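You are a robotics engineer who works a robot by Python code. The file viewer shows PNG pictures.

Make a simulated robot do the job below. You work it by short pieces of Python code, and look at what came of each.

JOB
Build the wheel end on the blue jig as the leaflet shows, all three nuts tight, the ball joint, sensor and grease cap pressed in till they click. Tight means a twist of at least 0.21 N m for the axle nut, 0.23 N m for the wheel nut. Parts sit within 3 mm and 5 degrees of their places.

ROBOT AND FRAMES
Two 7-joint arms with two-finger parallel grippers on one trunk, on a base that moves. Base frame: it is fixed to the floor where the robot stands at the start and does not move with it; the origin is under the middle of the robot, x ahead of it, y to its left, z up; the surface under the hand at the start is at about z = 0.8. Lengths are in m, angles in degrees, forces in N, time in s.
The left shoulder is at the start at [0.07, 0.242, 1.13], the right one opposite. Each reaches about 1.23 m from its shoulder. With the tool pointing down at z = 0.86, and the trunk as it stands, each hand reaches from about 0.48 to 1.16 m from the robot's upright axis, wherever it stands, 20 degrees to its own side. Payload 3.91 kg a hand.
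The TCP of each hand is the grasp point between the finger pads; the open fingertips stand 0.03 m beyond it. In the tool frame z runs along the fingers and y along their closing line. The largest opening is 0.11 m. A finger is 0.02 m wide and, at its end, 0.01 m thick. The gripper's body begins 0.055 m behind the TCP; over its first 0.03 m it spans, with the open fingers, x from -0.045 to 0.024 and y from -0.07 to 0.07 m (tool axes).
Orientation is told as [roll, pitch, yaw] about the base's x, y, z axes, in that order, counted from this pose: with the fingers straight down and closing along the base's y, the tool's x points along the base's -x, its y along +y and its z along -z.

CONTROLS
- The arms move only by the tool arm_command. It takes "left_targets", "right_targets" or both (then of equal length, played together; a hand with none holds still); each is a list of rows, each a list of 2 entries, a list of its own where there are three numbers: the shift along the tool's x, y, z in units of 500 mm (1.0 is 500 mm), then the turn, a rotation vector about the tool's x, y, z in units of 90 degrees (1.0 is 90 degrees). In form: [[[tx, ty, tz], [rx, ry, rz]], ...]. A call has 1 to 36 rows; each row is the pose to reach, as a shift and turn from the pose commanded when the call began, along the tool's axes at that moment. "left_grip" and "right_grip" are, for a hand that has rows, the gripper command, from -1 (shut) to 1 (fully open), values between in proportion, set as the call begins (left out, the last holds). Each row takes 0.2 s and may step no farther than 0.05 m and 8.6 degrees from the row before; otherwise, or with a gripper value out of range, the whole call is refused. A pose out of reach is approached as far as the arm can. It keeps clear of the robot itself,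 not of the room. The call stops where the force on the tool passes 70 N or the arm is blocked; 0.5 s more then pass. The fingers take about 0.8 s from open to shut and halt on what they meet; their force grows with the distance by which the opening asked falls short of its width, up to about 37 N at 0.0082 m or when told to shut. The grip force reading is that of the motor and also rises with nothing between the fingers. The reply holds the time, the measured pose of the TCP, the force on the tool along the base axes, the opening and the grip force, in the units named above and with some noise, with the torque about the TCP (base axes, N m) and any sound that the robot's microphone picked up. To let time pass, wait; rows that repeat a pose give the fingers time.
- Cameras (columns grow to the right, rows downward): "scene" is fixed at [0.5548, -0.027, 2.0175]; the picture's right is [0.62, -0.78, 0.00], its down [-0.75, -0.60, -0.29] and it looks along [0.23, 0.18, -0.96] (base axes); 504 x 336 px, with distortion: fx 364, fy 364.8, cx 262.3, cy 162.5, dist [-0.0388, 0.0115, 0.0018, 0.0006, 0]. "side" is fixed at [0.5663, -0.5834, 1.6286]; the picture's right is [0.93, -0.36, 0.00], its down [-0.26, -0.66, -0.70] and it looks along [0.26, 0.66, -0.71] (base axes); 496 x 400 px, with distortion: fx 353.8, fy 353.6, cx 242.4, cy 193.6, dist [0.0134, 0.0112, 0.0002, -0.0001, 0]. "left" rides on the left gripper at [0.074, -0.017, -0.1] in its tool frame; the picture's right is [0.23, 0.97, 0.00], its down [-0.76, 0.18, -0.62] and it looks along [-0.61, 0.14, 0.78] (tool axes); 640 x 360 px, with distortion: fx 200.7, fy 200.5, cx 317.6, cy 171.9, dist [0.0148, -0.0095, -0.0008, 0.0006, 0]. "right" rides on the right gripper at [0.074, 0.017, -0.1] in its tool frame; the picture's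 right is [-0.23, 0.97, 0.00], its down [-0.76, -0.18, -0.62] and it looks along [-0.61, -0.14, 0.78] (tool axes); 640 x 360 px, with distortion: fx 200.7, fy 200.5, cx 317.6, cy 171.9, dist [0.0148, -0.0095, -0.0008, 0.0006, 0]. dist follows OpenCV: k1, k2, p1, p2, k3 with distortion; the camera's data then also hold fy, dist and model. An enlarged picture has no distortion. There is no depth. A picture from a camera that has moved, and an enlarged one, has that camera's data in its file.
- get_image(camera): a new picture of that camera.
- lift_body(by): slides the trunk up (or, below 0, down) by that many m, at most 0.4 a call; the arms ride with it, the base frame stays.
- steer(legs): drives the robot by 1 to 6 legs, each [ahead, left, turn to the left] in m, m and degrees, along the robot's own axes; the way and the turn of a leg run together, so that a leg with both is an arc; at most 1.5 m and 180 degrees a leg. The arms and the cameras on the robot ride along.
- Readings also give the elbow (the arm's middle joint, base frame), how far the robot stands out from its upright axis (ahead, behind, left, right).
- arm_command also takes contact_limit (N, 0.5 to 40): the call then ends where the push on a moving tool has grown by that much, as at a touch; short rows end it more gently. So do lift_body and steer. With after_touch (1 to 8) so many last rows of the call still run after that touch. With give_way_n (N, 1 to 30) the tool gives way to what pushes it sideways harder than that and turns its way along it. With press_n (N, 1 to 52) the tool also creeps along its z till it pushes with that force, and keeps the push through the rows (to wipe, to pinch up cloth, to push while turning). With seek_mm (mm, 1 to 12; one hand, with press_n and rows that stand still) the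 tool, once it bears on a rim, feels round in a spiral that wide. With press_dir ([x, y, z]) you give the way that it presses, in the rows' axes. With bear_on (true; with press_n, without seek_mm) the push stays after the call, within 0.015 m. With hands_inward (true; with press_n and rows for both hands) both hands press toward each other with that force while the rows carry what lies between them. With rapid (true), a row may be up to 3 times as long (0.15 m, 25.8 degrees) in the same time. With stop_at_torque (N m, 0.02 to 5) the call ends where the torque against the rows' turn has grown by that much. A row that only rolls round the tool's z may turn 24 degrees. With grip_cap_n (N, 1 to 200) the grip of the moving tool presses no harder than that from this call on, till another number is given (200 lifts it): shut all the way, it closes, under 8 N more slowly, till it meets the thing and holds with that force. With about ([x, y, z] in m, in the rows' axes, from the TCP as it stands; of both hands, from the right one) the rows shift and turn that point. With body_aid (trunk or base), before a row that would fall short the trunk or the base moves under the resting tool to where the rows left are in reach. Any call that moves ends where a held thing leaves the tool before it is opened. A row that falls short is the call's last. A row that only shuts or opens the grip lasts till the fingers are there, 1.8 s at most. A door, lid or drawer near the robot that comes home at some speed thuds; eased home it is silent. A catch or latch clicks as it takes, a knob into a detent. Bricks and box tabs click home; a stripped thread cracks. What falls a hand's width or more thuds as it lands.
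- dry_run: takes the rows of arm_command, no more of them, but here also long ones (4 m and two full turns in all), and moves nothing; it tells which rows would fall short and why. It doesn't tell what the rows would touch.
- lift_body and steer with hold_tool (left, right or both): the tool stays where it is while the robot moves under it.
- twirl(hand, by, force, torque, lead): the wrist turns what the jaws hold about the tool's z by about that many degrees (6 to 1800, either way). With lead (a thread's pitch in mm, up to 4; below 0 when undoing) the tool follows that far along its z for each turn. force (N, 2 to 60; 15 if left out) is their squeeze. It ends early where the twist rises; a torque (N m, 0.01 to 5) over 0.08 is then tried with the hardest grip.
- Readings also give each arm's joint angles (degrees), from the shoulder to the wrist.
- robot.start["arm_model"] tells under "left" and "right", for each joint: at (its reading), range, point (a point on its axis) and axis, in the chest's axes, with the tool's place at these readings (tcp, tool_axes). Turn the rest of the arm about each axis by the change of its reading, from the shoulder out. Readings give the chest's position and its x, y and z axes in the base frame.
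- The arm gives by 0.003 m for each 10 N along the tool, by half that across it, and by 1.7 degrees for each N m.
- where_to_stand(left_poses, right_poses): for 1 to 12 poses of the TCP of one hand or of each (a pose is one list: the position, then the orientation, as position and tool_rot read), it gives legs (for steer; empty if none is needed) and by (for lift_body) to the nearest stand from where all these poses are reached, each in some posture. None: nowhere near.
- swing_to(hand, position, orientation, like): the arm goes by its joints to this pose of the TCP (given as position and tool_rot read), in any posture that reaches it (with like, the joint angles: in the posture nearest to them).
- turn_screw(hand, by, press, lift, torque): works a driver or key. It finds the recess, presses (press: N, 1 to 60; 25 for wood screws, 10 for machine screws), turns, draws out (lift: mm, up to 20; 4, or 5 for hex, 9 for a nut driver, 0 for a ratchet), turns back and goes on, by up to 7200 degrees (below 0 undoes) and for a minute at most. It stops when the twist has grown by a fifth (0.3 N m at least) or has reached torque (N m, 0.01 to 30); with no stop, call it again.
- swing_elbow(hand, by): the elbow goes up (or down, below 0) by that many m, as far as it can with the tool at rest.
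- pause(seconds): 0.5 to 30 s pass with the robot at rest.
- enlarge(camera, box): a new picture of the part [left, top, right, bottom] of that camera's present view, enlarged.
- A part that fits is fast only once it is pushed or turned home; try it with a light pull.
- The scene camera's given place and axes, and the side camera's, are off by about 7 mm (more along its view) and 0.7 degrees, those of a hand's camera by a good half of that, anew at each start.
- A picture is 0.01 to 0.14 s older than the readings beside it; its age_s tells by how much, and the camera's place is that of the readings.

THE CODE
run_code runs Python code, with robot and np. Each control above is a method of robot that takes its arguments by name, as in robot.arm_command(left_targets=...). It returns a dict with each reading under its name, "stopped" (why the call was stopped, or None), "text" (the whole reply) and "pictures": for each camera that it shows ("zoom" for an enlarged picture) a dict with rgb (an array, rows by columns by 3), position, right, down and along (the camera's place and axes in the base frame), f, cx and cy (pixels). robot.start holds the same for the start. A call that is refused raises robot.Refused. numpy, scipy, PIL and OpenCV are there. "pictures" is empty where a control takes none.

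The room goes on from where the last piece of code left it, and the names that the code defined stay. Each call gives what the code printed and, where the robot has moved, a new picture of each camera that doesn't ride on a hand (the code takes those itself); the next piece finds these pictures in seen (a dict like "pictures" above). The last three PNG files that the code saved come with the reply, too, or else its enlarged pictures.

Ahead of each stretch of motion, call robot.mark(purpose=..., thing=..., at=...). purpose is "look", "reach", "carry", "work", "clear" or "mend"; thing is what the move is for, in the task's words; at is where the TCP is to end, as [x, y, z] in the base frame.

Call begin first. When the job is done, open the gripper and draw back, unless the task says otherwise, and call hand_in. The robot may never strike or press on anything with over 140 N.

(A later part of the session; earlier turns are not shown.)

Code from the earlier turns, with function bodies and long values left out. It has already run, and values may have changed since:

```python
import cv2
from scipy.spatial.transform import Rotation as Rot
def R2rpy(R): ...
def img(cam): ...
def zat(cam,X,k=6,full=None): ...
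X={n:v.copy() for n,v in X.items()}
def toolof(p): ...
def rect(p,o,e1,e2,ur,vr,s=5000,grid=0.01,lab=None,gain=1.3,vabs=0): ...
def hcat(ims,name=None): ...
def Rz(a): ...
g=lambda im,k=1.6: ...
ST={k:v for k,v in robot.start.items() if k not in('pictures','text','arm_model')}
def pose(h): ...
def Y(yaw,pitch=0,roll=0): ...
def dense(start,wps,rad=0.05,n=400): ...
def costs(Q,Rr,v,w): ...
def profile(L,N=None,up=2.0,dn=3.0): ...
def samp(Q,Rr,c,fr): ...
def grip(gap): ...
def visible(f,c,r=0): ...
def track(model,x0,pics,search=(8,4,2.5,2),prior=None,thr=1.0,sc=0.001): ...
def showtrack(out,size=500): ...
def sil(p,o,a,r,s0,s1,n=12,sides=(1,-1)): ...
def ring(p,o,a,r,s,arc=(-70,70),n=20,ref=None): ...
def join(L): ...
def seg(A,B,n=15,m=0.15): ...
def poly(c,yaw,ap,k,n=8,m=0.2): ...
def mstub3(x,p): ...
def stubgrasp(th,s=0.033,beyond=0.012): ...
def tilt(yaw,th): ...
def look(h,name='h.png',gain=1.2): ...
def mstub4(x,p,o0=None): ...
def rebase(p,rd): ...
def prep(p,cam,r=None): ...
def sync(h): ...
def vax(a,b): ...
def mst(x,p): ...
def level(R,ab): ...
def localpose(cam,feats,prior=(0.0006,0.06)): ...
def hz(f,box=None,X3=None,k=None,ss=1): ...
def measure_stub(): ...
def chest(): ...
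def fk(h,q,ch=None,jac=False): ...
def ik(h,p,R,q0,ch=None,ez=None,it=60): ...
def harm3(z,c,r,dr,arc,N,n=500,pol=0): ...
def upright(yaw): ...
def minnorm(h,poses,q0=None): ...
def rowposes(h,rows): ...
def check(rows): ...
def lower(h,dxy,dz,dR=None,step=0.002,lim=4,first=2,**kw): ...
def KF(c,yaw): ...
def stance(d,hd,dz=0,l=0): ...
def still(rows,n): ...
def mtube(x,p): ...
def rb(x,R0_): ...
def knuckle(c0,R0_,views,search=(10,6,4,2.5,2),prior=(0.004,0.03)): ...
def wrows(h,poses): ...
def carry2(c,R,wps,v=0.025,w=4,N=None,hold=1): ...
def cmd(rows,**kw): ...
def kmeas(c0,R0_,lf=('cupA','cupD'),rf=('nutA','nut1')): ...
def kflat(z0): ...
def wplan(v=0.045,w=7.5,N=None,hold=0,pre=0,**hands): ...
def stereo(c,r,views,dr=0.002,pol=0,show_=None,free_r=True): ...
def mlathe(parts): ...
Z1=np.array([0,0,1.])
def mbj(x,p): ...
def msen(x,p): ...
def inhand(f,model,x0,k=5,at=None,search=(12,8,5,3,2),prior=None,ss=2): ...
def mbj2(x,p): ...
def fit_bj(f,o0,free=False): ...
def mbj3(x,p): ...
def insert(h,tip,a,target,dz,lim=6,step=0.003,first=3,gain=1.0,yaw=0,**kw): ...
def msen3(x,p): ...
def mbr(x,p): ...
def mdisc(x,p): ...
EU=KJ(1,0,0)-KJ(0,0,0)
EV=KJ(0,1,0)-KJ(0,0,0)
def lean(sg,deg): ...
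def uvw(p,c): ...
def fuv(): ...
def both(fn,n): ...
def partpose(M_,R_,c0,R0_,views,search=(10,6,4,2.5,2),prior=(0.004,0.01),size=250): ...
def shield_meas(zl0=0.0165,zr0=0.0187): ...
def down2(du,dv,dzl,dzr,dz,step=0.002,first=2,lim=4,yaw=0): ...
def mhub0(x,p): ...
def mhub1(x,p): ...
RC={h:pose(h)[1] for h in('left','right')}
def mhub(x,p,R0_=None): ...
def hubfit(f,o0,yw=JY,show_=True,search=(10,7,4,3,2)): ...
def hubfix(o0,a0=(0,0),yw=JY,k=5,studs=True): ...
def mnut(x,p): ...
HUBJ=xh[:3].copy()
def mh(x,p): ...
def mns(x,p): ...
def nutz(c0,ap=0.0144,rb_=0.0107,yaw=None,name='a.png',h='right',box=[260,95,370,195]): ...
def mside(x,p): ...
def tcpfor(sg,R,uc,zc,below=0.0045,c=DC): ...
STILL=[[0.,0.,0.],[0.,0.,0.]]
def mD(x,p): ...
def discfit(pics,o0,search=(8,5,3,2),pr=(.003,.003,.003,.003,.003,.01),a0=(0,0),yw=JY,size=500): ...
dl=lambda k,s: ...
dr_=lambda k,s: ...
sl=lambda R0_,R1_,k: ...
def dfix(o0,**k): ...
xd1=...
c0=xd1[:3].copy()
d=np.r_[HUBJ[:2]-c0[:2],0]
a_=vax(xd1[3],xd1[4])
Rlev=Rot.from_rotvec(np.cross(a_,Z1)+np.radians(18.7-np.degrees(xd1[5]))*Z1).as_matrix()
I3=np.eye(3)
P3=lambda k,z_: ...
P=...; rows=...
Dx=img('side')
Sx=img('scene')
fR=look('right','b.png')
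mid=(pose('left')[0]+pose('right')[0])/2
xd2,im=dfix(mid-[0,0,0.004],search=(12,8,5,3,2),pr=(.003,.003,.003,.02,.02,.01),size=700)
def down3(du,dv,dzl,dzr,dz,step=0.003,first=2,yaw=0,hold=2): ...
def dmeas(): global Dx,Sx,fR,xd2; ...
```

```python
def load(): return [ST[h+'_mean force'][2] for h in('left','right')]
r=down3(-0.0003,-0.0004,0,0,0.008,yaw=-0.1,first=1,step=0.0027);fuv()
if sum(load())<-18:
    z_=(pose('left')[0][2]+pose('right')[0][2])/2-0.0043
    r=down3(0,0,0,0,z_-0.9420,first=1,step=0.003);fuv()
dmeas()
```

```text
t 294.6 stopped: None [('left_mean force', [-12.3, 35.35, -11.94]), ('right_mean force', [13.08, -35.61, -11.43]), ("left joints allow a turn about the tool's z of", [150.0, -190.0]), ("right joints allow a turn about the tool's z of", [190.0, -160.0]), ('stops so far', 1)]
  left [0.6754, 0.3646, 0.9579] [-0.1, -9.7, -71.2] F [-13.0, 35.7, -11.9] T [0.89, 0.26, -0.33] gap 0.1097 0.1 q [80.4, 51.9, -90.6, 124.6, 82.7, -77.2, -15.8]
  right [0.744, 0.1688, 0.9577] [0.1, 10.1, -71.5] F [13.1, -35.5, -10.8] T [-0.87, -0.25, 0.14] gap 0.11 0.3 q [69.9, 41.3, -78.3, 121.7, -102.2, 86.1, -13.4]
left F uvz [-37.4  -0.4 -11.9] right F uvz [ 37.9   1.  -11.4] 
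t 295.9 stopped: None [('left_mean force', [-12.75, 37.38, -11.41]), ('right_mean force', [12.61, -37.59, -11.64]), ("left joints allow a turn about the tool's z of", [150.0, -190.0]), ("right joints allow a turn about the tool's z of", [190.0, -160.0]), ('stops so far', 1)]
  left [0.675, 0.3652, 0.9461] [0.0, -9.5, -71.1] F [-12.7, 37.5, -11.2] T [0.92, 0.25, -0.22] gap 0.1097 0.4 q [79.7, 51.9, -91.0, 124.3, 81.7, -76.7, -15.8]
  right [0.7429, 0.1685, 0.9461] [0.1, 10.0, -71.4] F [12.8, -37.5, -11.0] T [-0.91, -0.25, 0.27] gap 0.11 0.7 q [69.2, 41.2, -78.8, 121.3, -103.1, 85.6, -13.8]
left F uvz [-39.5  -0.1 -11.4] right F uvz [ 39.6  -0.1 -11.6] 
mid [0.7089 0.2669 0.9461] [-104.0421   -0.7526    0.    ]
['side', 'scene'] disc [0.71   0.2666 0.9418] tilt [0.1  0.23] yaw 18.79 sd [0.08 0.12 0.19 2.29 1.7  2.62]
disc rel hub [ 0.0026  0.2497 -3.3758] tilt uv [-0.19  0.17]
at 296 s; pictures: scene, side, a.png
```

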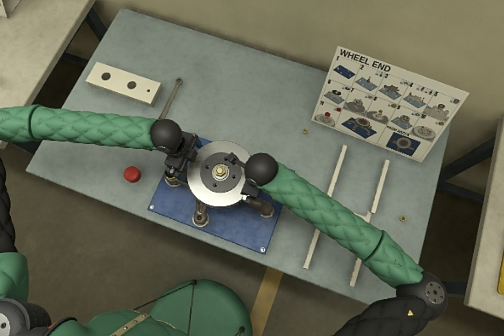

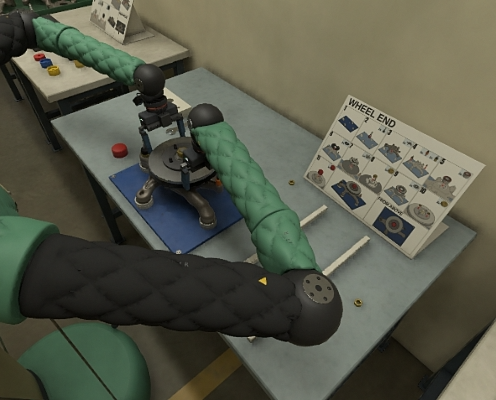

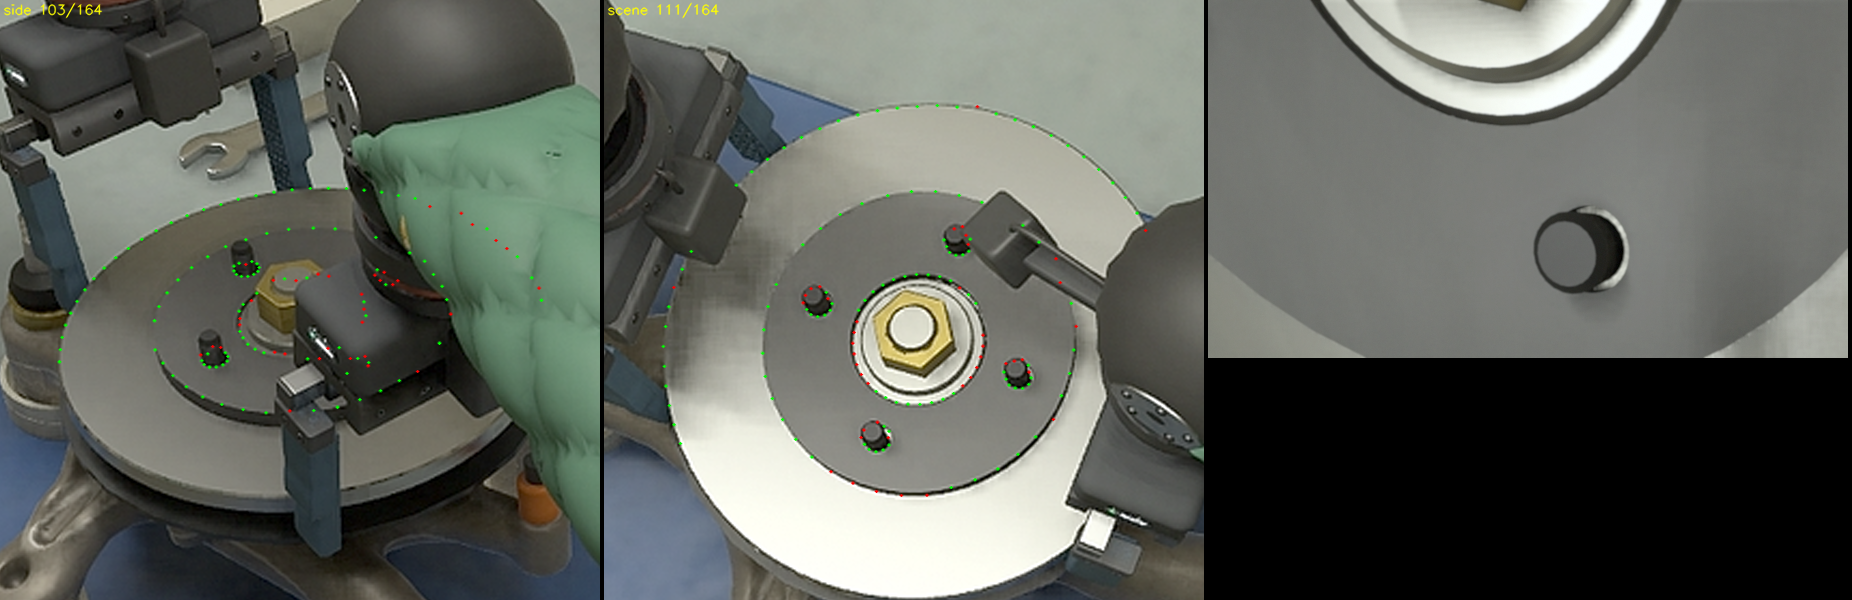

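```python
r=down3(0,0,0,0,0.0066,first=1,step=0.0022);fuv();dmeas()
f_=img('right');zn=hz(f_,X3=X['nut1'],k=6,ss=1.5)
xn1_,sd,o=track(mnut,[*X['nut1'],np.radians(59.9),0.0084,0.0055],[zn],search=(10,6,3,2),prior=np.array([.003,.003,.0001,.3,.0001,.0003]));print('nut1',xn1_,np.degrees(xn1_[3]))
hcat(showtrack(o,400),'b.png')
```

```text
t 297.0 stopped: None [('left_mean force', [-13.62, 40.38, -0.44]), ('right_mean force', [12.9, -38.86, 0.82]), ("left joints allow a turn about the tool's z of", [150.0, -190.0]), ("right joints allow a turn about the tool's z of", [190.0, -160.0]), ('stops so far', 1)]
  left [0.6765, 0.3647, 0.943] [-0.1, -9.8, -71.1] F [-13.6, 41.3, 0.5] T [0.8, 0.45, -0.21] gap 0.1097 0.1 q [79.3, 51.7, -91.0, 123.9, 81.5, -76.5, -16.0]
  right [0.7429, 0.168, 0.9447] [0.1, 10.3, -71.3] F [13.0, -38.9, 2.4] T [-0.84, -0.06, 0.27] gap 0.11 0.4 q [68.9, 41.3, -78.8, 120.9, -103.2, 85.3, -14.2]
left F uvz [-42.6  -0.   -0.4] right F uvz [40.9 -0.2  0.8] 
mid [0.7097 0.2664 0.9438] [-103.8025   -0.0419   -0.85  ]
['side', 'scene'] disc [0.7104 0.2664 0.9393] tilt [0.42 0.2 ] yaw 18.8 sd [0.09 0.14 0.21 2.53 1.89 2.99]
disc rel hub [ 0.3318  0.5264 -5.8535] tilt uv [-0.06  0.46]
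nut1 [1.0398 0.1657 0.8064 1.1572 0.0085 0.0053] 66.30439113476628
at 297 s; pictures: scene, side, a.png, b.png
```

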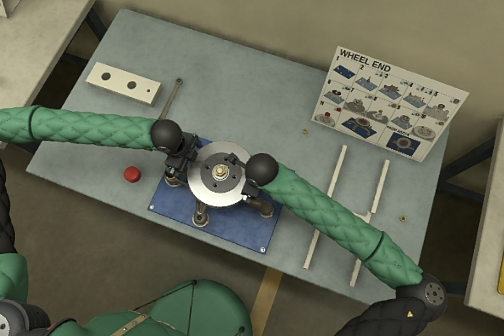

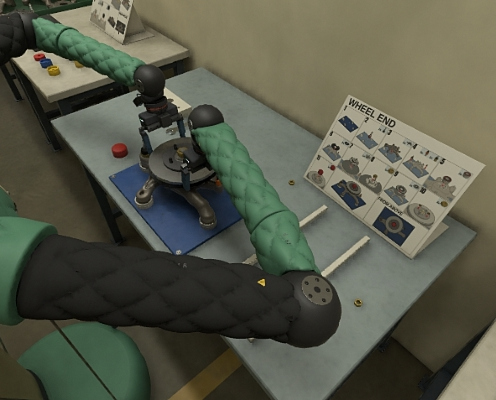

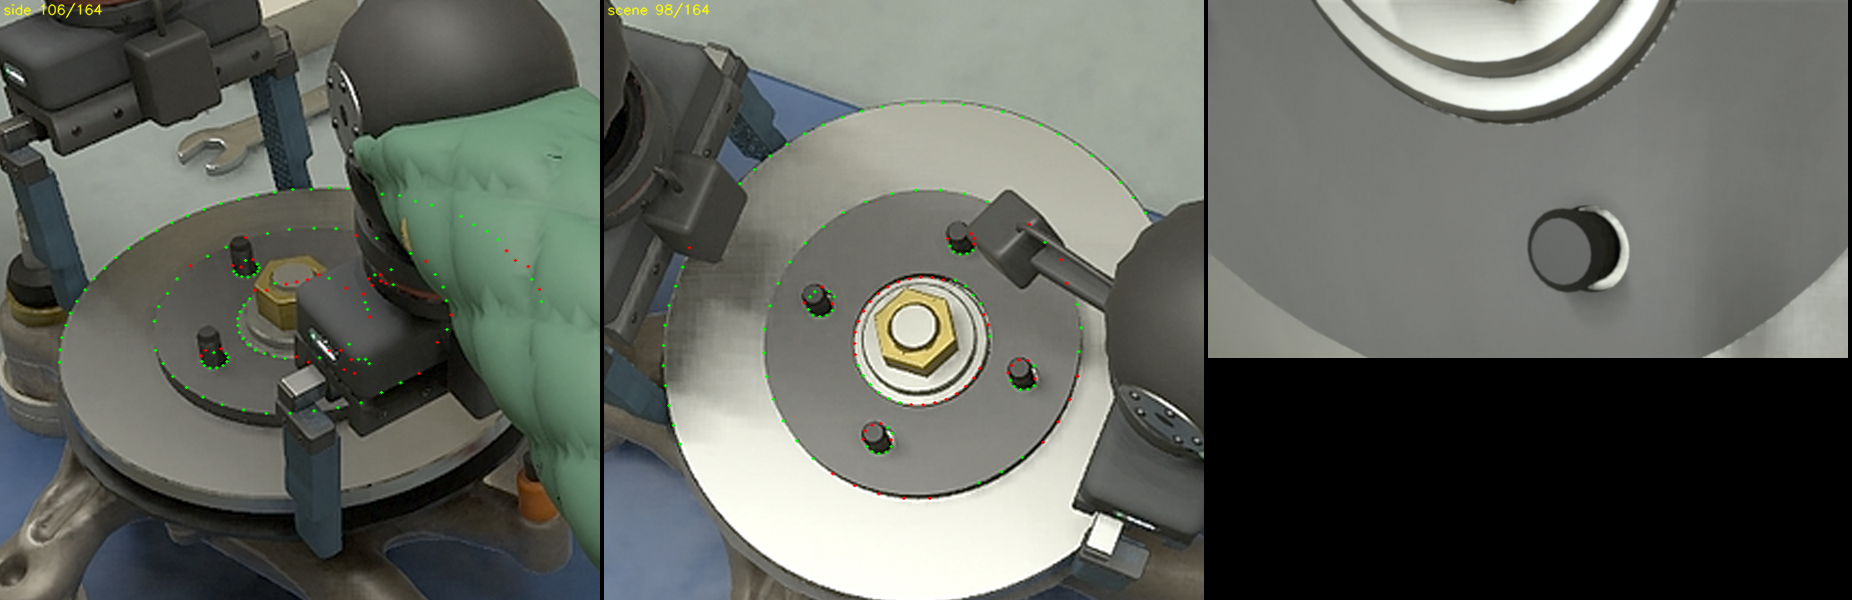

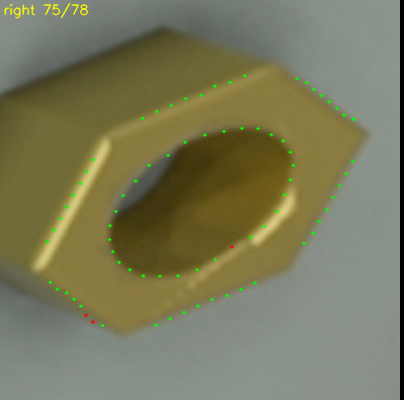

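```python
DISCJ=xd2[:3].copy()
fL=img('left');Rt,pt=toolof(fL);gp=ST['left_finger_gap']/2
z1=hz(fL,[140,95,280,215]);z2=hz(fL,[370,130,500,245])
ims=[rect(z1,pt+Rt@np.array([0.010,-gp,0.030]),Rt[:,1],-Rt[:,2],(-0.03,0.008),(-0.006,0.07),s=11000,grid=0.005,gain=2.0),
     rect(z2,pt+Rt@np.array([0.010,gp,0.030]),Rt[:,1],-Rt[:,2],(-0.008,0.03),(-0.006,0.07),s=11000,grid=0.005,gain=2.0)]
Rt,pt=toolof(img('right'));c=pt+Rt@np.array([0,-gp-0.010,0.030]);zd=zat('side',c+[0,0,0.02],6,Dx)
ims.append(rect(zd,c,-Rt[:,0],-Rt[:,2],(-0.03,0.03),(-0.006,0.07),s=11000,grid=0.005,gain=2.0))
hcat(ims,'a.png')
print(robot.start.keys())
```

```text
dict_keys(['stopped', 'text', 'clock', 'left_position', 'left_tool_rot', 'left_ft_force', 'left_ft_torque', 'left_finger_gap', 'left_finger_force', 'left_joint angles', 'left_elbow', 'right_position', 'right_tool_rot', 'right_ft_force', 'right_ft_torque', 'right_finger_gap', 'right_finger_force', 'right_joint angles', 'right_elbow', 'trunk travel left (down, up)', 'robot x, y, heading', 'stands out', 'chest position', 'chest axes', 'pictures', 'arm_model'])
at 297 s; pictures: a.png
```

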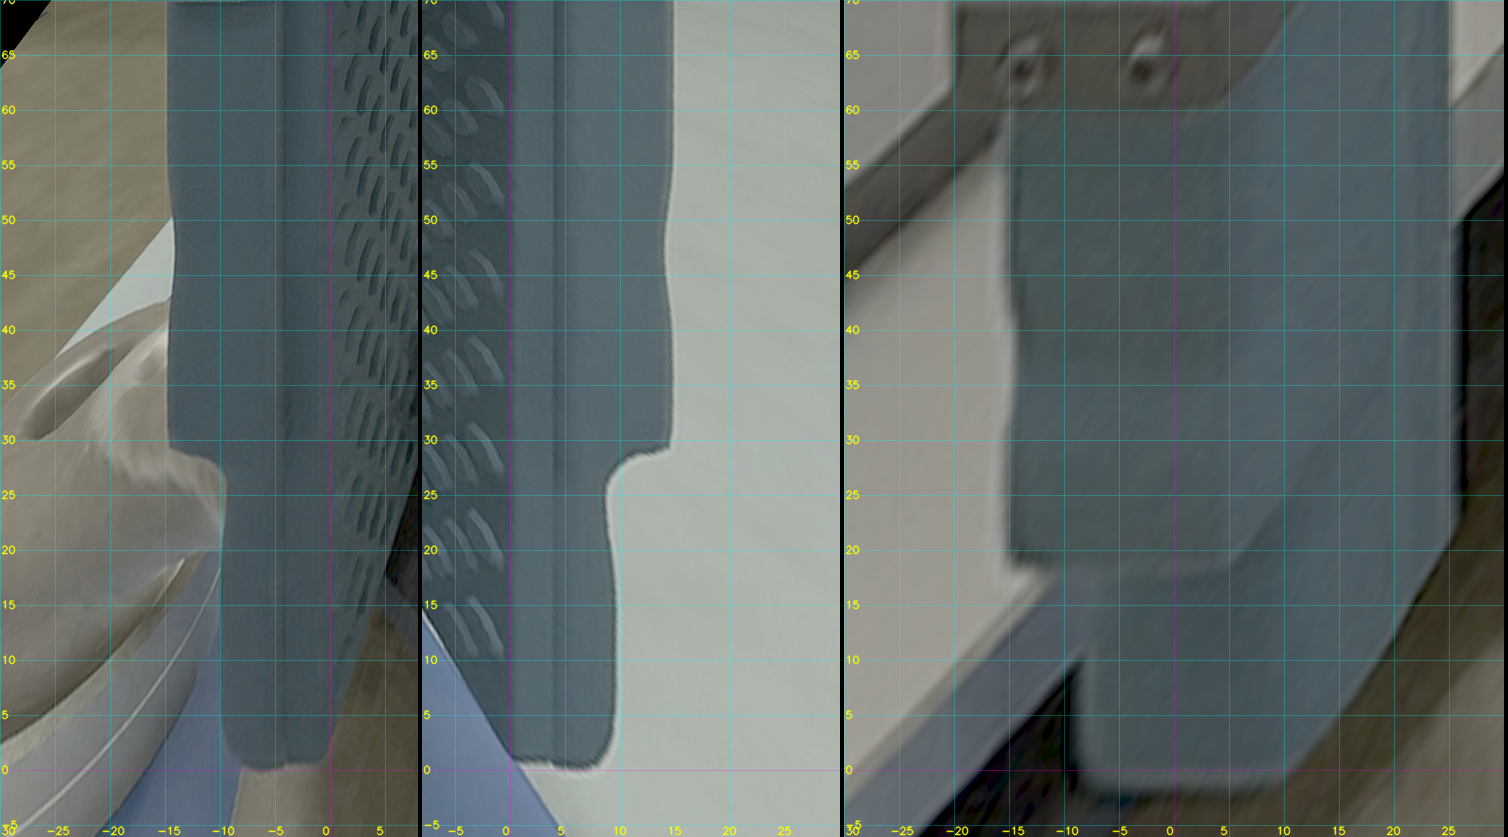

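```python
N1=np.array([1.0398,0.1657,0.8064]);N2=np.array([0.9956,-0.2837,0.8064]);Y1=66.3-90;Y2=10.0-90
pl,Rl=pose('left');pr,Rr=pose('right')
# commanded poses lie about 13 mm inside the measured ones (squeeze); rows are relative, so offset the targets
sqL=-EU*0.0130;sqR=EU*0.0130
h1=np.r_[N1[:2],0.872];h2=np.r_[N2[:2],0.872]
RLc=RC['left'];RRc=RC['right'];print(R2rpy(RLc),R2rpy(RRc))
def fromcmd(h,p0,wps,v=0.044,w=7.5):
    Q,Rr_=dense((p0,RC[h]),wps);return Q,Rr_,costs(Q,Rr_,v,w)
def rowsfrom(h,p0,poses): return [[(RC[h].T@(p-p0)/0.5).tolist(),(Rot.from_matrix(RC[h].T@R).as_rotvec()/(np.pi/2)).tolist()] for p,R in poses]
cl=pl-sqL;cr=pr-sqR
oL=pl-EU*0.010+[0,0,0.002];oR=pr+EU*0.010+[0,0,0.002]
relL=[(cl+(oL-cl)*k,RLc) for k in(0.2,0.5,0.8,1)];relR=[(cr+(oR-cr)*k,RRc) for k in(0.2,0.5,0.8,1)]
DL=fromcmd('left',oL,[(oL+[0,0,0.09],RLc,0.04),(np.r_[oL[:2]*0.3+h1[:2]*0.7,1.02],None,0.08),(h1+[0,0,0.04],Y(Y1),0.03),(h1,Y(Y1))])
DR=fromcmd('right',oR,[(oR+[0,0,0.07]+EU*0.01,RRc,0.04),(np.r_[oR[:2]*0.3+h2[:2]*0.7,1.0],None,0.1),(h2+[0,0,0.04],Y(Y2),0.03),(h2,Y(Y2))])
fr=np.r_[profile(max(DL[2].sum(),DR[2].sum())),1]
PLs=relL+list(samp(*DL,fr));PRs=relR+list(samp(*DR,fr))
rows={'left_targets':rowsfrom('left',cl,PLs),'right_targets':rowsfrom('right',cr,PRs)}
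ok=check(rows)
for a,b in zip(PLs,PRs): print(np.round(uvw(a[0],np.r_[HUBJ[:2],0])),np.round(uvw(b[0],np.r_[HUBJ[:2],0])),round(np.linalg.norm((a[0]-b[0])[:2]),3))
```

```text
[  0.1757 -11.5157 -71.3816] [  0.1763  12.4841 -71.3084]
left 22 rows; end q [ 79.   4. -94.  59.  82. -82.  15.] margin [ 84.  27.  53.  20.  75.  30. 153.] elbow end [0.63 0.45 1.14] min z 1.14
right 22 rows; end q [  67.   70.  -78.   95. -101.   81.  -58.] margin [ 97.  64.  68.  22.  61.  25. 114.] elbow end [ 0.61 -0.59  1.17] min z 1.1
every row is in reach
[-95.  -0. 943.] [ 96.  -0. 945.] 0.191
[-102.   -0.  944.] [102.  -0. 946.] 0.205
[-109.   -0.  945.] [109.  -0. 946.] 0.218
[-114.   -0.  945.] [114.  -0. 947.] 0.228
[-114.   -0.  955.] [115.  -0. 957.] 0.229
[-114.   -0.  984.] [121.   0. 988.] 0.234
[-108.    5. 1022.] [ 150.    5. 1014.] 0.259
[ -81.   29. 1033.] [ 192.   13. 1013.] 0.274
[ -52.   55. 1031.] [ 233.   21. 1011.] 0.287
[ -23.   80. 1029.] [ 274.   29. 1009.] 0.302
[   6.  106. 1027.] [ 315.   38. 1007.] 0.317
[  35.  132. 1025.] [ 357.   46. 1005.] 0.333
[  64.  158. 1022.] [ 398.   54. 1002.] 0.35
[  92.  184. 1013.] [439.  62. 995.] 0.367
[119. 208. 998.] [478.  69. 984.] 0.385
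[144. 230. 977.] [517.  77. 968.] 0.403
[166. 249. 952.] [553.  84. 947.] 0.421
[188. 269. 926.] [589.  90. 926.] 0.438
[200. 279. 898.] [610.  95. 900.] 0.45
[201. 281. 879.] [613.  95. 879.] 0.452
[201. 281. 872.] [613.  95. 872.] 0.452
[201. 281. 872.] [613.  95. 872.] 0.452
at 297 s; pictures: scene, side
```

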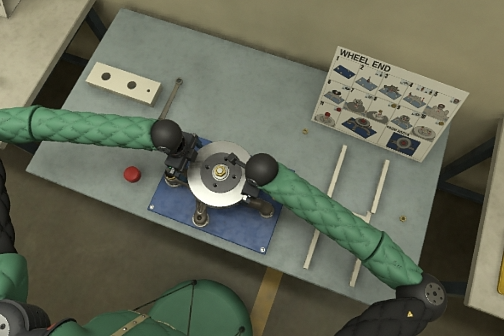

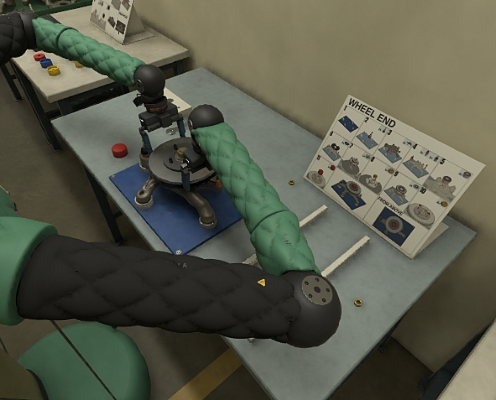

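```python
robot.mark(purpose='reach',thing='wheel nuts',at=[float(N1[0]),float(N1[1]),0.83])
r=cmd(rows)
Dx=img('side');Sx=img('scene');fL=img('left');fR=img('right')
xd3,im=dfix(DISCJ,search=(5,3,2),pr=(.002,.002,.002,.015,.015,.01),size=500);print('disc rel hub',uvw(xd3[:3],HUBJ))
def wn(f,c,yw,zsd=0.0001,search=(10,6,3,2)):
    zn=hz(f,X3=np.array(c),k=6,ss=2)
    x,sd,o=track(mnut,[*c,np.radians(yw),0.0084,0.0054],[zn],search=search,prior=np.array([.003,.003,zsd,.3,.0001,.0002]))
    Rt,pt=toolof(f);print(f['cam'],'nut',x[:3],round(np.degrees(x[3]),1),x[4:],'in hand',Rt.T@(x[:3]-pt),o[0][2].sum());return x,showtrack(o,350)
n1,i1=wn(fL,N1,66.3);n2,i2=wn(fR,N2,10)
hcat(im+i1+i2,'a.png')
```

```text
t 301.8 stopped: None [("left joints allow a turn about the tool's z of", [180.0, -160.0]), ("right joints allow a turn about the tool's z of", [230.0, -110.0]), ('stops so far', 1)]
  left [1.0383, 0.1659, 0.8705] [0.2, 0.1, -23.9] F [-0.7, 0.4, 0.4] T [-0.02, 0.0, 0.0] gap 0.1096 0.0 q [79.6, 5.1, -93.2, 61.8, 82.2, -81.0, 16.6]
  right [0.9936, -0.29, 0.8723] [0.0, 0.0, -80.1] F [0.0, 0.0, -0.2] T [-0.04, 0.03, -0.02] gap 0.1099 0.1 q [63.8, 70.9, -76.2, 96.5, -100.1, 79.6, -57.3]
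['side', 'scene'] disc [0.7102 0.2664 0.9396] tilt [-0.06  0.19] yaw 18.74 sd [0.07 0.14 0.15 1.81 1.3  2.36]
disc rel hub [ 0.2975  0.3467 -5.59  ]
left nut [1.0388 0.166  0.8064] 66.0 [0.0083 0.0054] in hand [-0.0004  0.0001  0.0641] 73
right nut [ 0.9938 -0.285   0.8064] 10.0 [0.008  0.0059] in hand [0.0049 0.001  0.0659] 66
at 302 s; pictures: scene, side, a.png
```

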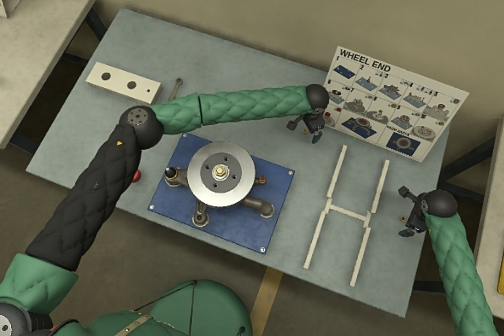

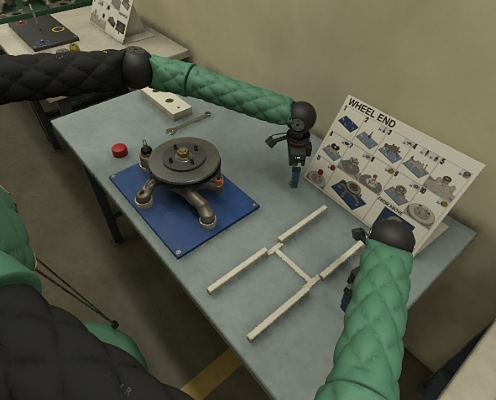

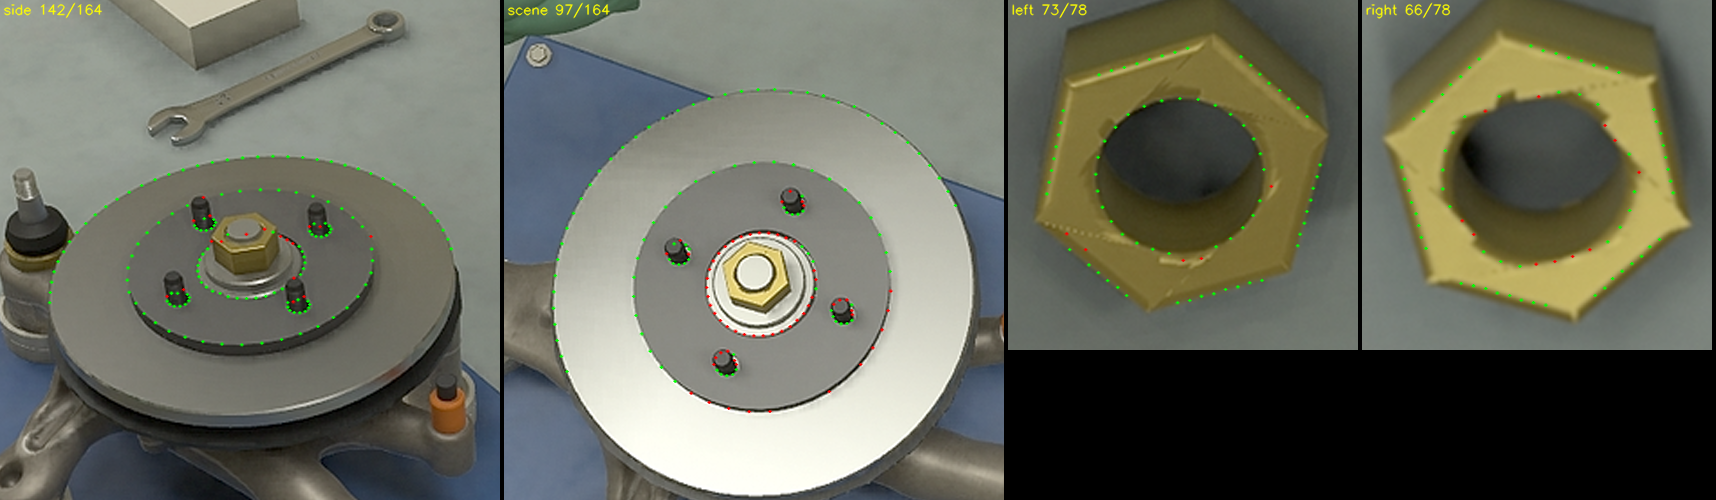

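```python
for h in('left','right'): RC[h]=pose(h)[1]
Y1=np.degrees(n1[3])-90;Y2=np.degrees(n2[3])-90
g1=np.r_[n1[:2],0.8303];g2=np.r_[n2[:2],0.8303]
rows=wplan(left=[(g1+[0,0,0.012],Y(Y1),0.008),(g1,Y(Y1))],right=[(g2+[0,0,0.012],Y(Y2),0.008),(g2,Y(Y2))],v=0.011,hold=1)
r=cmd(rows,left_grip=grip(0.028),right_grip=grip(0.028))
fL=img('left');fR=img('right');Dx=img('side');Sx=img('scene')
n1,i1=wn(fL,n1[:3],Y1+90);n2,i2=wn(fR,n2[:3],Y2+90)
hcat(i1+i2+[g(zat('side',N1,6,Dx)['rgb'],1.3)],'a.png')
hcat([g(hz(fL,[280,115,355,175])['rgb'],1.3),g(hz(fR,[280,115,355,175])['rgb'],1.3)],'b.png')
```

```text
t 303.8 stopped: None [("left joints allow a turn about the tool's z of", [180.0, -160.0]), ("right joints allow a turn about the tool's z of", [230.0, -110.0]), ('stops so far', 1)]
  left [1.0392, 0.1664, 0.8313] [0.1, 0.1, -23.7] F [0.2, 0.6, 0.5] T [-0.01, -0.03, -0.01] gap 0.0282 0.0 q [77.8, 4.1, -94.5, 59.4, 81.7, -78.8, 15.6]
  right [0.9942, -0.2843, 0.8313] [0.1, -0.1, -80.0] F [-0.2, -0.2, 0.0] T [0.01, -0.07, 0.05] gap 0.0285 0.1 q [63.1, 69.6, -79.0, 95.0, -101.3, 76.1, -56.9]
left nut [1.0388 0.166  0.8064] 66.4 [0.0085 0.0054] in hand [ 0.0002 -0.0005  0.0249] 69
right nut [ 0.9937 -0.2844  0.8064] 10.1 [0.008  0.0059] in hand [ 0.     -0.0006  0.0249] 66
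at 304 s; pictures: scene, side, a.png, b.png
```

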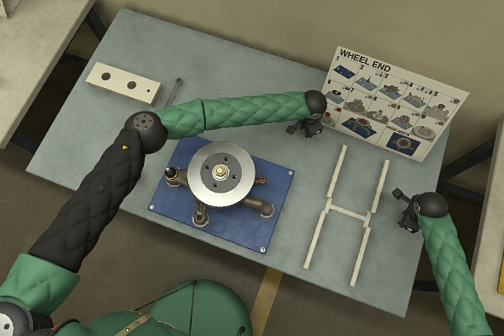

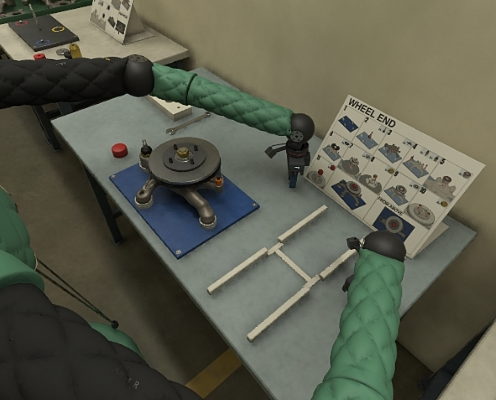

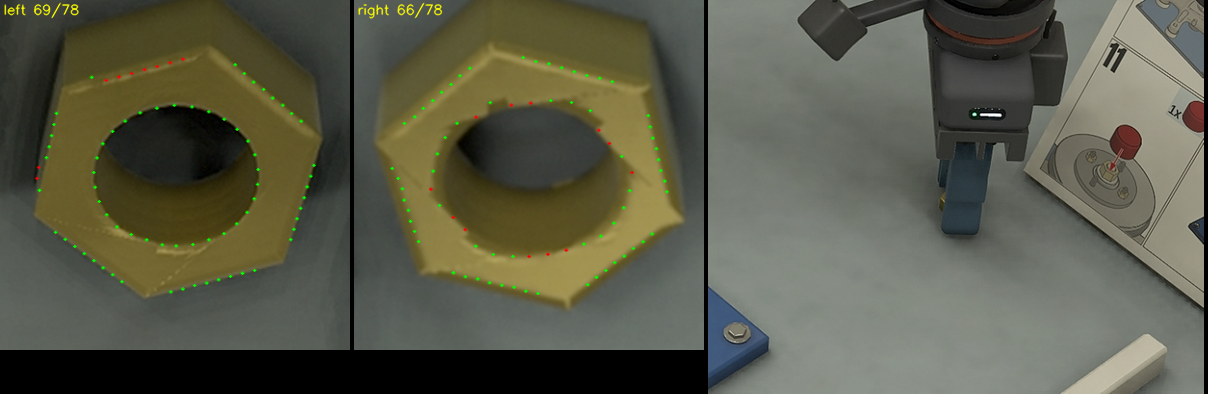

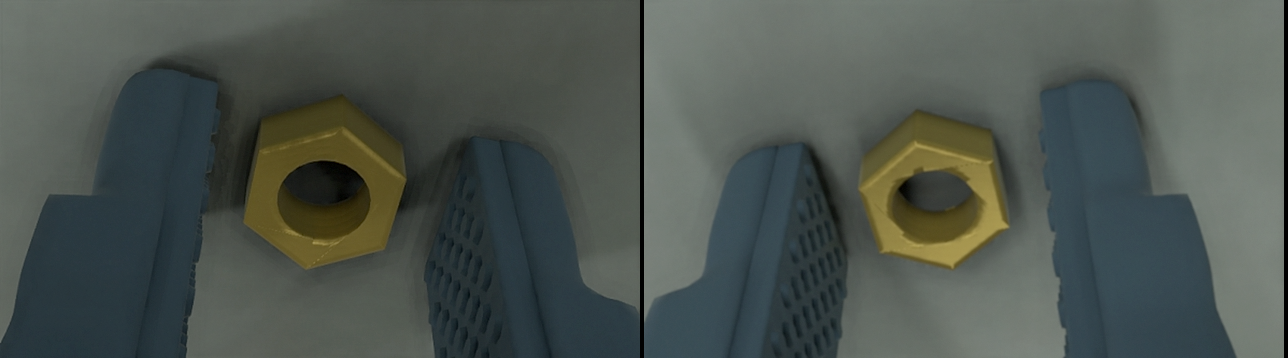

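```python
rows={h+'_targets':[[[0,-0.0005/0.5,0.0017/0.5],[0,0,0]]] for h in('left','right')}
r=cmd(rows)
r=cmd({h+'_targets':[STILL]*3 for h in('left','right')},left_grip=-1,right_grip=-1)
fL=img('left');fR=img('right')
n1,i1=wn(fL,n1[:3],Y1+90,search=(6,3,2));n2,i2=wn(fR,n2[:3],Y2+90,search=(6,3,2))
Rt,pt=toolof(fL);H1=Rt.T@(n1[:3]-pt);Rt,pt=toolof(fR);H2=Rt.T@(n2[:3]-pt)
hcat([g(hz(fL,[280,115,355,175])['rgb'],1.3),g(hz(fR,[280,115,355,175])['rgb'],1.3)],'b.png')
# studs from the fixed cameras
Dx=img('side');Sx=img('scene');STUD={}
for nm,u in(('L',-0.045),('R',0.045)):
    c=np.r_[HUBJ[:2],0.953]+u*EU;im=[]
    STUD[nm]=stereo(c,0.0039,[Sx,Dx],dr=0.0012,show_=im);print(nm,uvw(STUD[nm],HUBJ))
    hcat(im,'s'+nm+'.png')
```

```text
t 304.2 stopped: None [("left joints allow a turn about the tool's z of", [180.0, -160.0]), ("right joints allow a turn about the tool's z of", [230.0, -110.0]), ('stops so far', 1)]
  left [1.0402, 0.1667, 0.83] [0.0, 0.1, -23.7] F [0.3, -0.2, 0.3] T [-0.03, 0.02, -0.02] gap 0.0282 0.0 q [77.6, 4.0, -94.5, 59.2, 81.7, -78.7, 15.6]
  right [0.996, -0.2841, 0.8295] [0.1, 0.0, -80.0] F [0.9, 0.5, 2.0] T [0.05, 0.0, -0.03] gap 0.0281 0.1 q [63.0, 69.6, -79.0, 94.9, -101.3, 75.9, -56.9]
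t 305.2 stopped: None [('left_mean force', [0.11, 0.09, 0.22]), ('right_mean force', [-0.88, 0.73, 2.95]), ("left joints allow a turn about the tool's z of", [180.0, -160.0]), ("right joints allow a turn about the tool's z of", [230.0, -110.0]), ('stops so far', 1)]
  left [1.0402, 0.1663, 0.83] [0.0, 0.2, -23.7] F [-0.2, -0.4, -0.6] T [-0.02, 0.0, 0.01] gap 0.0161 37.5 q [77.6, 3.9, -94.5, 59.1, 81.7, -78.8, 15.5]
  right [0.9942, -0.2838, 0.8295] [0.0, 0.1, -80.1] F [-2.0, 0.7, 3.0] T [-0.04, 0.09, -0.04] gap 0.0162 37.6 q [63.0, 69.6, -79.0, 94.8, -101.1, 76.1, -57.0]
left nut [1.04   0.1665 0.8064] 66.0 [0.0085 0.0054] in hand [0.0002 0.0001 0.0236] 59
right nut [ 0.9941 -0.2834  0.8064] 10.6 [0.0079 0.0055] in hand [ 0.0004 -0.0001  0.0231] 50
[0.6952 0.3103 0.9517] miss [0.2, 0.2] r [np.float64(4.07), np.float64(5.05)] [np.float64(0.74), np.float64(0.52)]
L [-46.1633   0.1879   6.553 ]
[0.7243 0.2247 0.9522] miss [0.2, 0.2] r [np.float64(4.16), np.float64(5.07)] [np.float64(0.76), np.float64(0.59)]
R [44.3051  0.3575  6.9805]
at 305 s; pictures: scene, side, b.png, sL.png, sR.png
```

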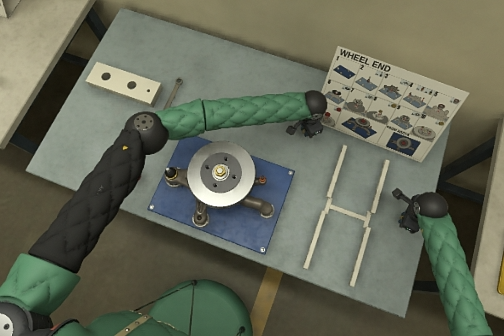

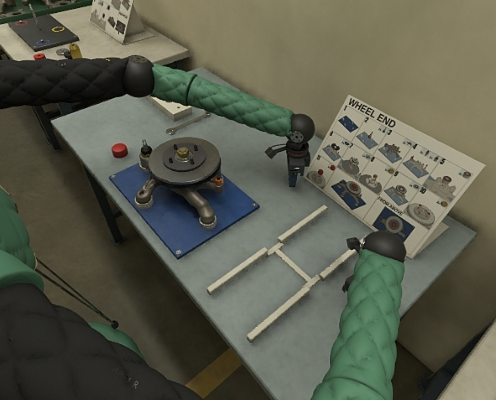

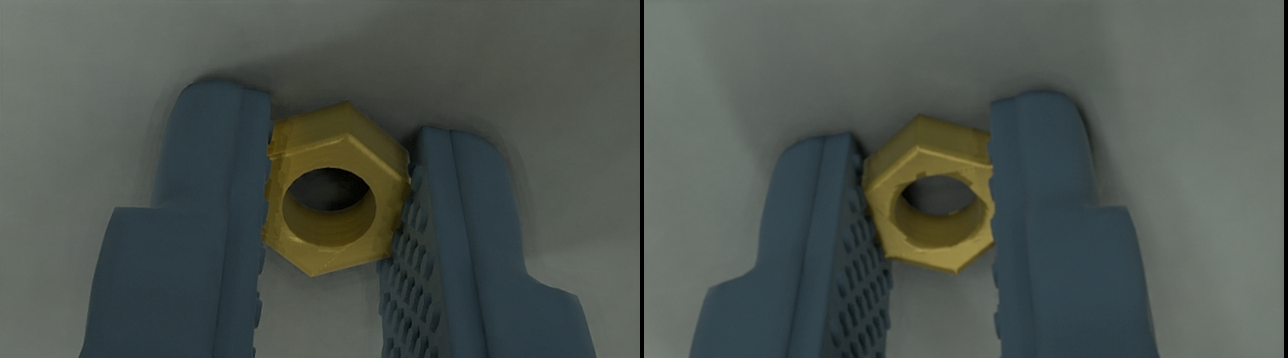

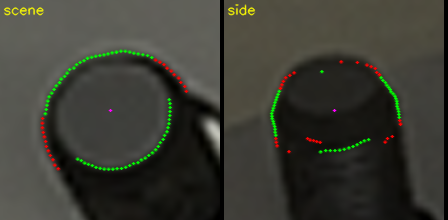

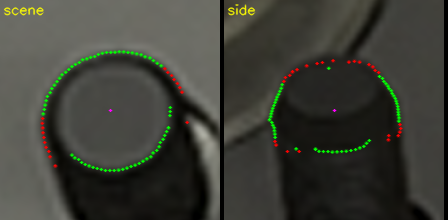

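```python
def studfit(c,pics,search=(4,3,2),pr=(.001,.001,.002,.0004)):
    def m(x,p):
        o=x[:3];return join([ring(p,o,Z1,x[3],0,(-100,100),16),sil(p,o,Z1,0.005,-0.009,-0.003,6)]+([ring(p,o,Z1,0.005,-0.001,(110,250),10)] if p['cam']!='side' else [ring(p,o,Z1,x[3],0,(150,210),6)]))
    x,sd,o=track(m,[*c,0.004],pics,search=search,prior=np.array(pr));return x,showtrack(o,300)
im=[]
for nm,u in(('L',-0.045),('R',0.045)):
    c=np.r_[HUBJ[:2],0.954]+u*EU;x,i_=studfit(c,[zat('side',c,6,Dx),zat('scene',c,6,Sx)]);STUD[nm]=x[:3];im+=i_;print(nm,x,uvw(x[:3],HUBJ))
hcat(im,'a.png')
RC['left']=pose('left')[1];pl,Rl=pose('left')
hv=STUD['L']+[0,0,0.006+0.032];YS=62
rows=wplan(left=[(pl+[0,0,0.05],Rl,0.03),(np.r_[pl[:2]*0.65+hv[:2]*0.35,1.025],None,0.08),(hv+[0,0,0.033],Y(YS),0.02),(hv,Y(YS))],hold=1,v=0.042,w=7.5)
ok=check(rows)
for a in rowposes('left',rows): print(np.round(uvw(a[0],np.r_[HUBJ[:2],0])),round(R2rpy(a[1])[2]),end='; ')
```

```text
L [0.6948 0.3085 0.9557 0.0037] [-44.5616  -0.7809  10.4734]
R [0.7238 0.2233 0.9559 0.0038] [45.4095 -0.5382 10.7485]
left 17 rows; end q [ 83.  42. -90. 122.  83. -89. 124.] margin [84. 26. 53. 22. 77. 25. 48.] elbow end [0.43 0.73 1.2 ] min z 1.13
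every row is in reach
[201. 281. 840.] -24; [199. 279. 871.] -24; [187. 265. 903.] -18; [170. 246. 931.] -10; [154. 227. 959.] -3; [137. 208. 985.] 4; [ 118.  186. 1005.] 12; [  97.  162. 1018.] 19; [  74.  135. 1025.] 27; [  49.  107. 1026.] 34; [  25.   79. 1026.] 41; [  -0.   50. 1026.] 49; [ -25.   22. 1026.] 56; [ -42.    2. 1020.] 62; [ -45.   -1. 1001.] 62; [-45.  -1. 994.] 62; [-45.  -1. 994.] 62;
at 305 s; pictures: scene, side, a.png
```

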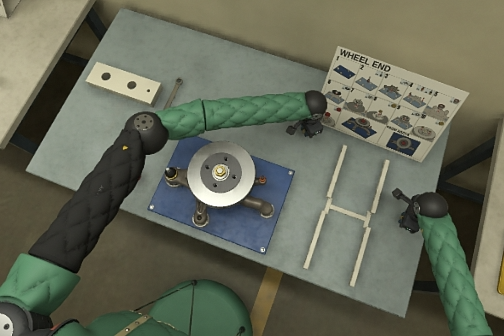

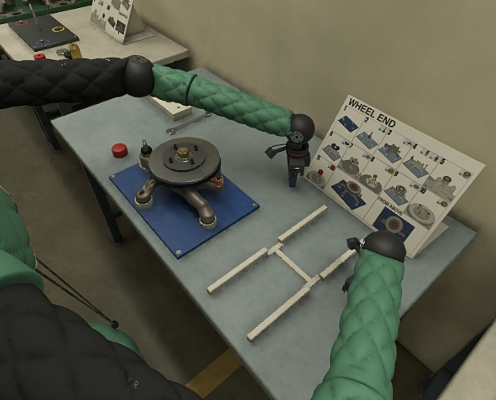

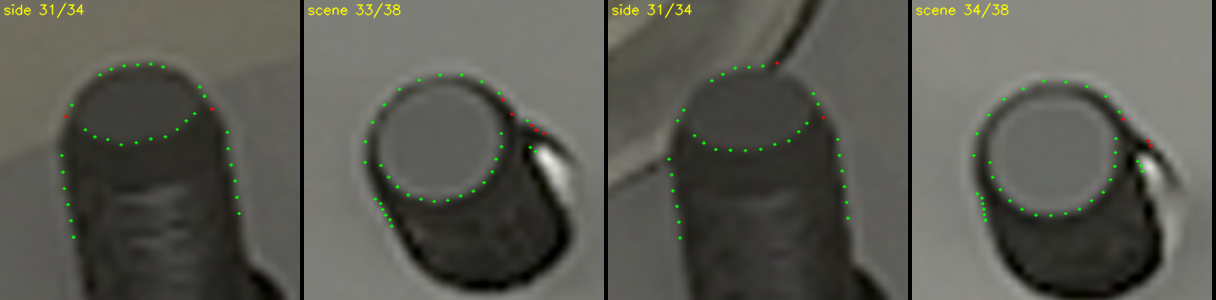

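```python
robot.mark(purpose='carry',thing='wheel nut',at=[float(v) for v in hv])
r=cmd(rows);print(ST['left_elbow'])
fL=img('left');Dx=img('side');Sx=img('scene')
hcat([cv2.resize(g(hz(fL,[250,70,390,190])['rgb'],1.3),None,fx=1.5,fy=1.5),cv2.resize(g(zat('side',STUD['L'],6,Dx)['rgb'],1.4),None,fx=1.5,fy=1.5)],'a.png')
```

```text
t 308.8 stopped: None [("left joints allow a turn about the tool's z of", [290.0, -50.0]), ('stops so far', 1)]
  left [0.6926, 0.3091, 0.9937] [-0.2, -0.1, 62.1] F [0.3, -0.3, 0.4] T [-0.04, -0.02, -0.01] gap 0.0161 36.7 q [83.0, 42.5, -89.1, 123.0, 83.0, -89.2, 125.3]
[0.4244, 0.7369, 1.1968]
at 309 s; pictures: scene, side, a.png
```

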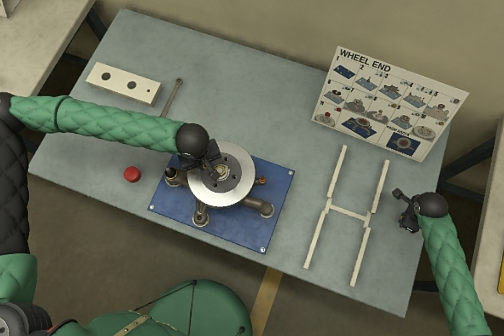

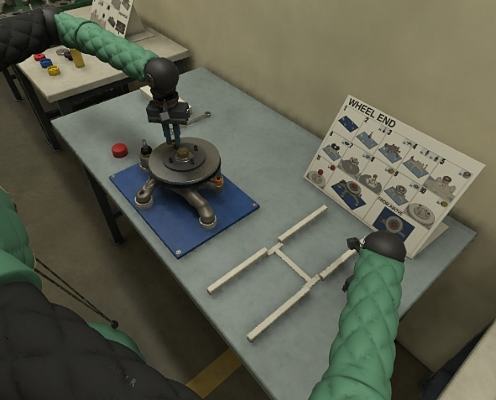

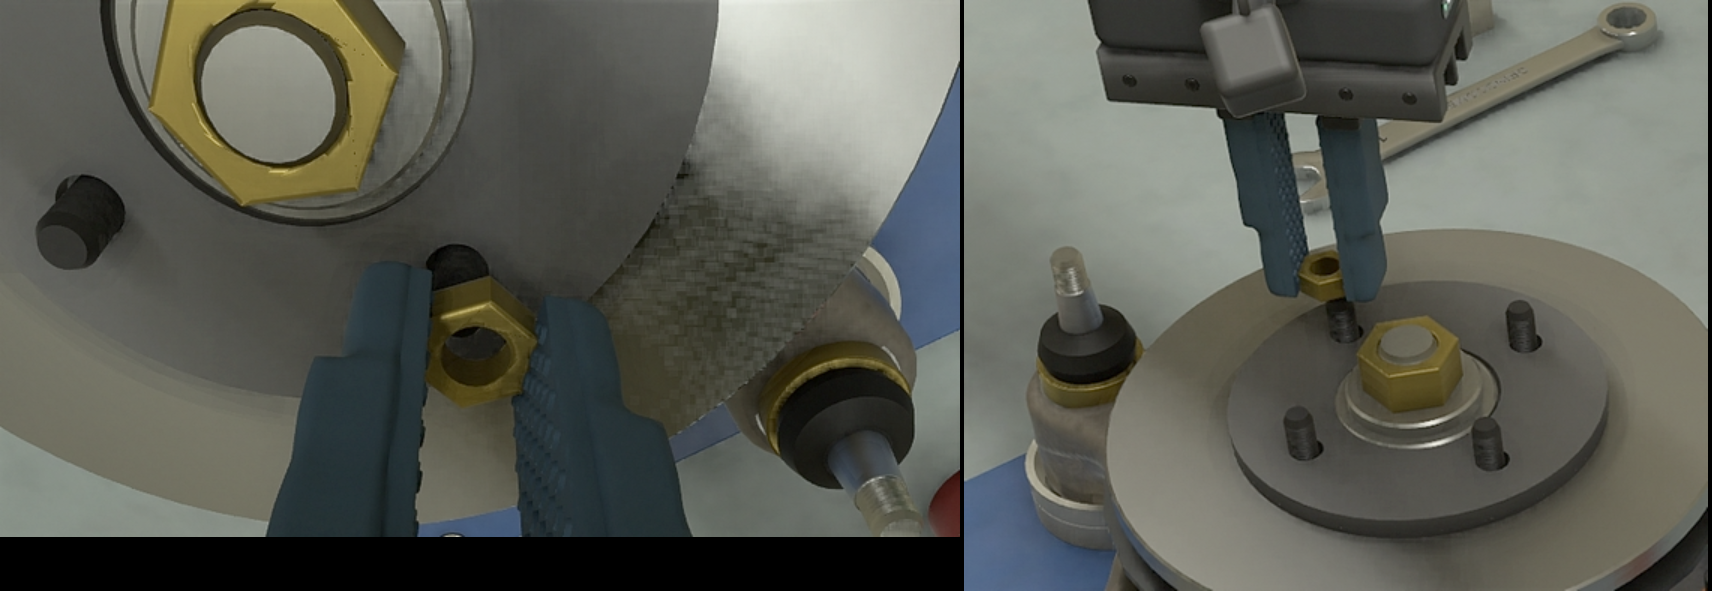

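```python
STC=(STUD['L']+STUD['R'])/2
STUD['F']=STC-0.045*EV;STUD['B']=STC+0.045*EV
def rel_nut(h,f,nm,H,others,show_=True):
    Rt,pt=toolof(f);SJ2=np.array([0.7092,0.2656,0.9639])
    pics=[]
    for n in others+['stub']:
        c=SJ2 if n=='stub' else STUD[n]
        if visible(f,c): z=hz(f,X3=c,k=6,ss=2);z['n']=n;pics.append(z)
    def m(x,p):
        if p['n']=='stub': return ring(p,SJ2+x,Z1,0.00878,0,(-180,170),24)
        o=STUD[p['n']]+x;return join([ring(p,o,Z1,0.0038,0,(-180,160),16),sil(p,o,Z1,0.005,-0.012,-0.003,5)])
    off,sd,o1=track(m,[0,0,0],pics,search=(8,5,3,2),prior=np.array([.002,.002,.002]));print('world seen by hand is shifted by',off*1000,'sd',np.round(sd*1000,2))
    c=pt+Rt@H;yw=np.radians(R2rpy(Rt)[2]+90)
    zh_=hz(f,X3=c,k=6,ss=2);zd=zat('side',c,6,Dx);zs=zat('scene',c,6,Sx)
    def m2(x,p):
        o=x[:3]+(off if p['cam']==h else 0);return join([ring(p,o,Z1,0.0054,0,(-180,170),24),poly(o,x[3],0.0083,6,5,0.25)])
    x,sd,o2=track(m2,[*(c-off),yw],[zh_,zd],search=(4,3,2),prior=np.array([.001,.001,.001,.03]))
    print('nut top',x[:3],'rel stud (x,y,z mm)',np.round((x[:3]-STUD[nm])*1000,2),'in hand',Rt.T@(x[:3]+off-pt),'sd',np.round(sd*1000,2))
    hcat(showtrack(o1,300)+showtrack(o2,400),'a.png');return x,off
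xq,offL=rel_nut('left',fL,'L',H1,['B','F','R'])
```

```text
world seen by hand is shifted by [0.4827 0.8685 0.2126] sd [0.03 0.02 0.1 ]
nut top [0.692  0.3081 0.9698] rel stud (x,y,z mm) [-2.77 -0.39 14.18] in hand [0.0002 0.0001 0.0237] sd [ 0.05  0.11  0.17 21.73]
at 309 s; pictures: none, as the robot has not moved
```

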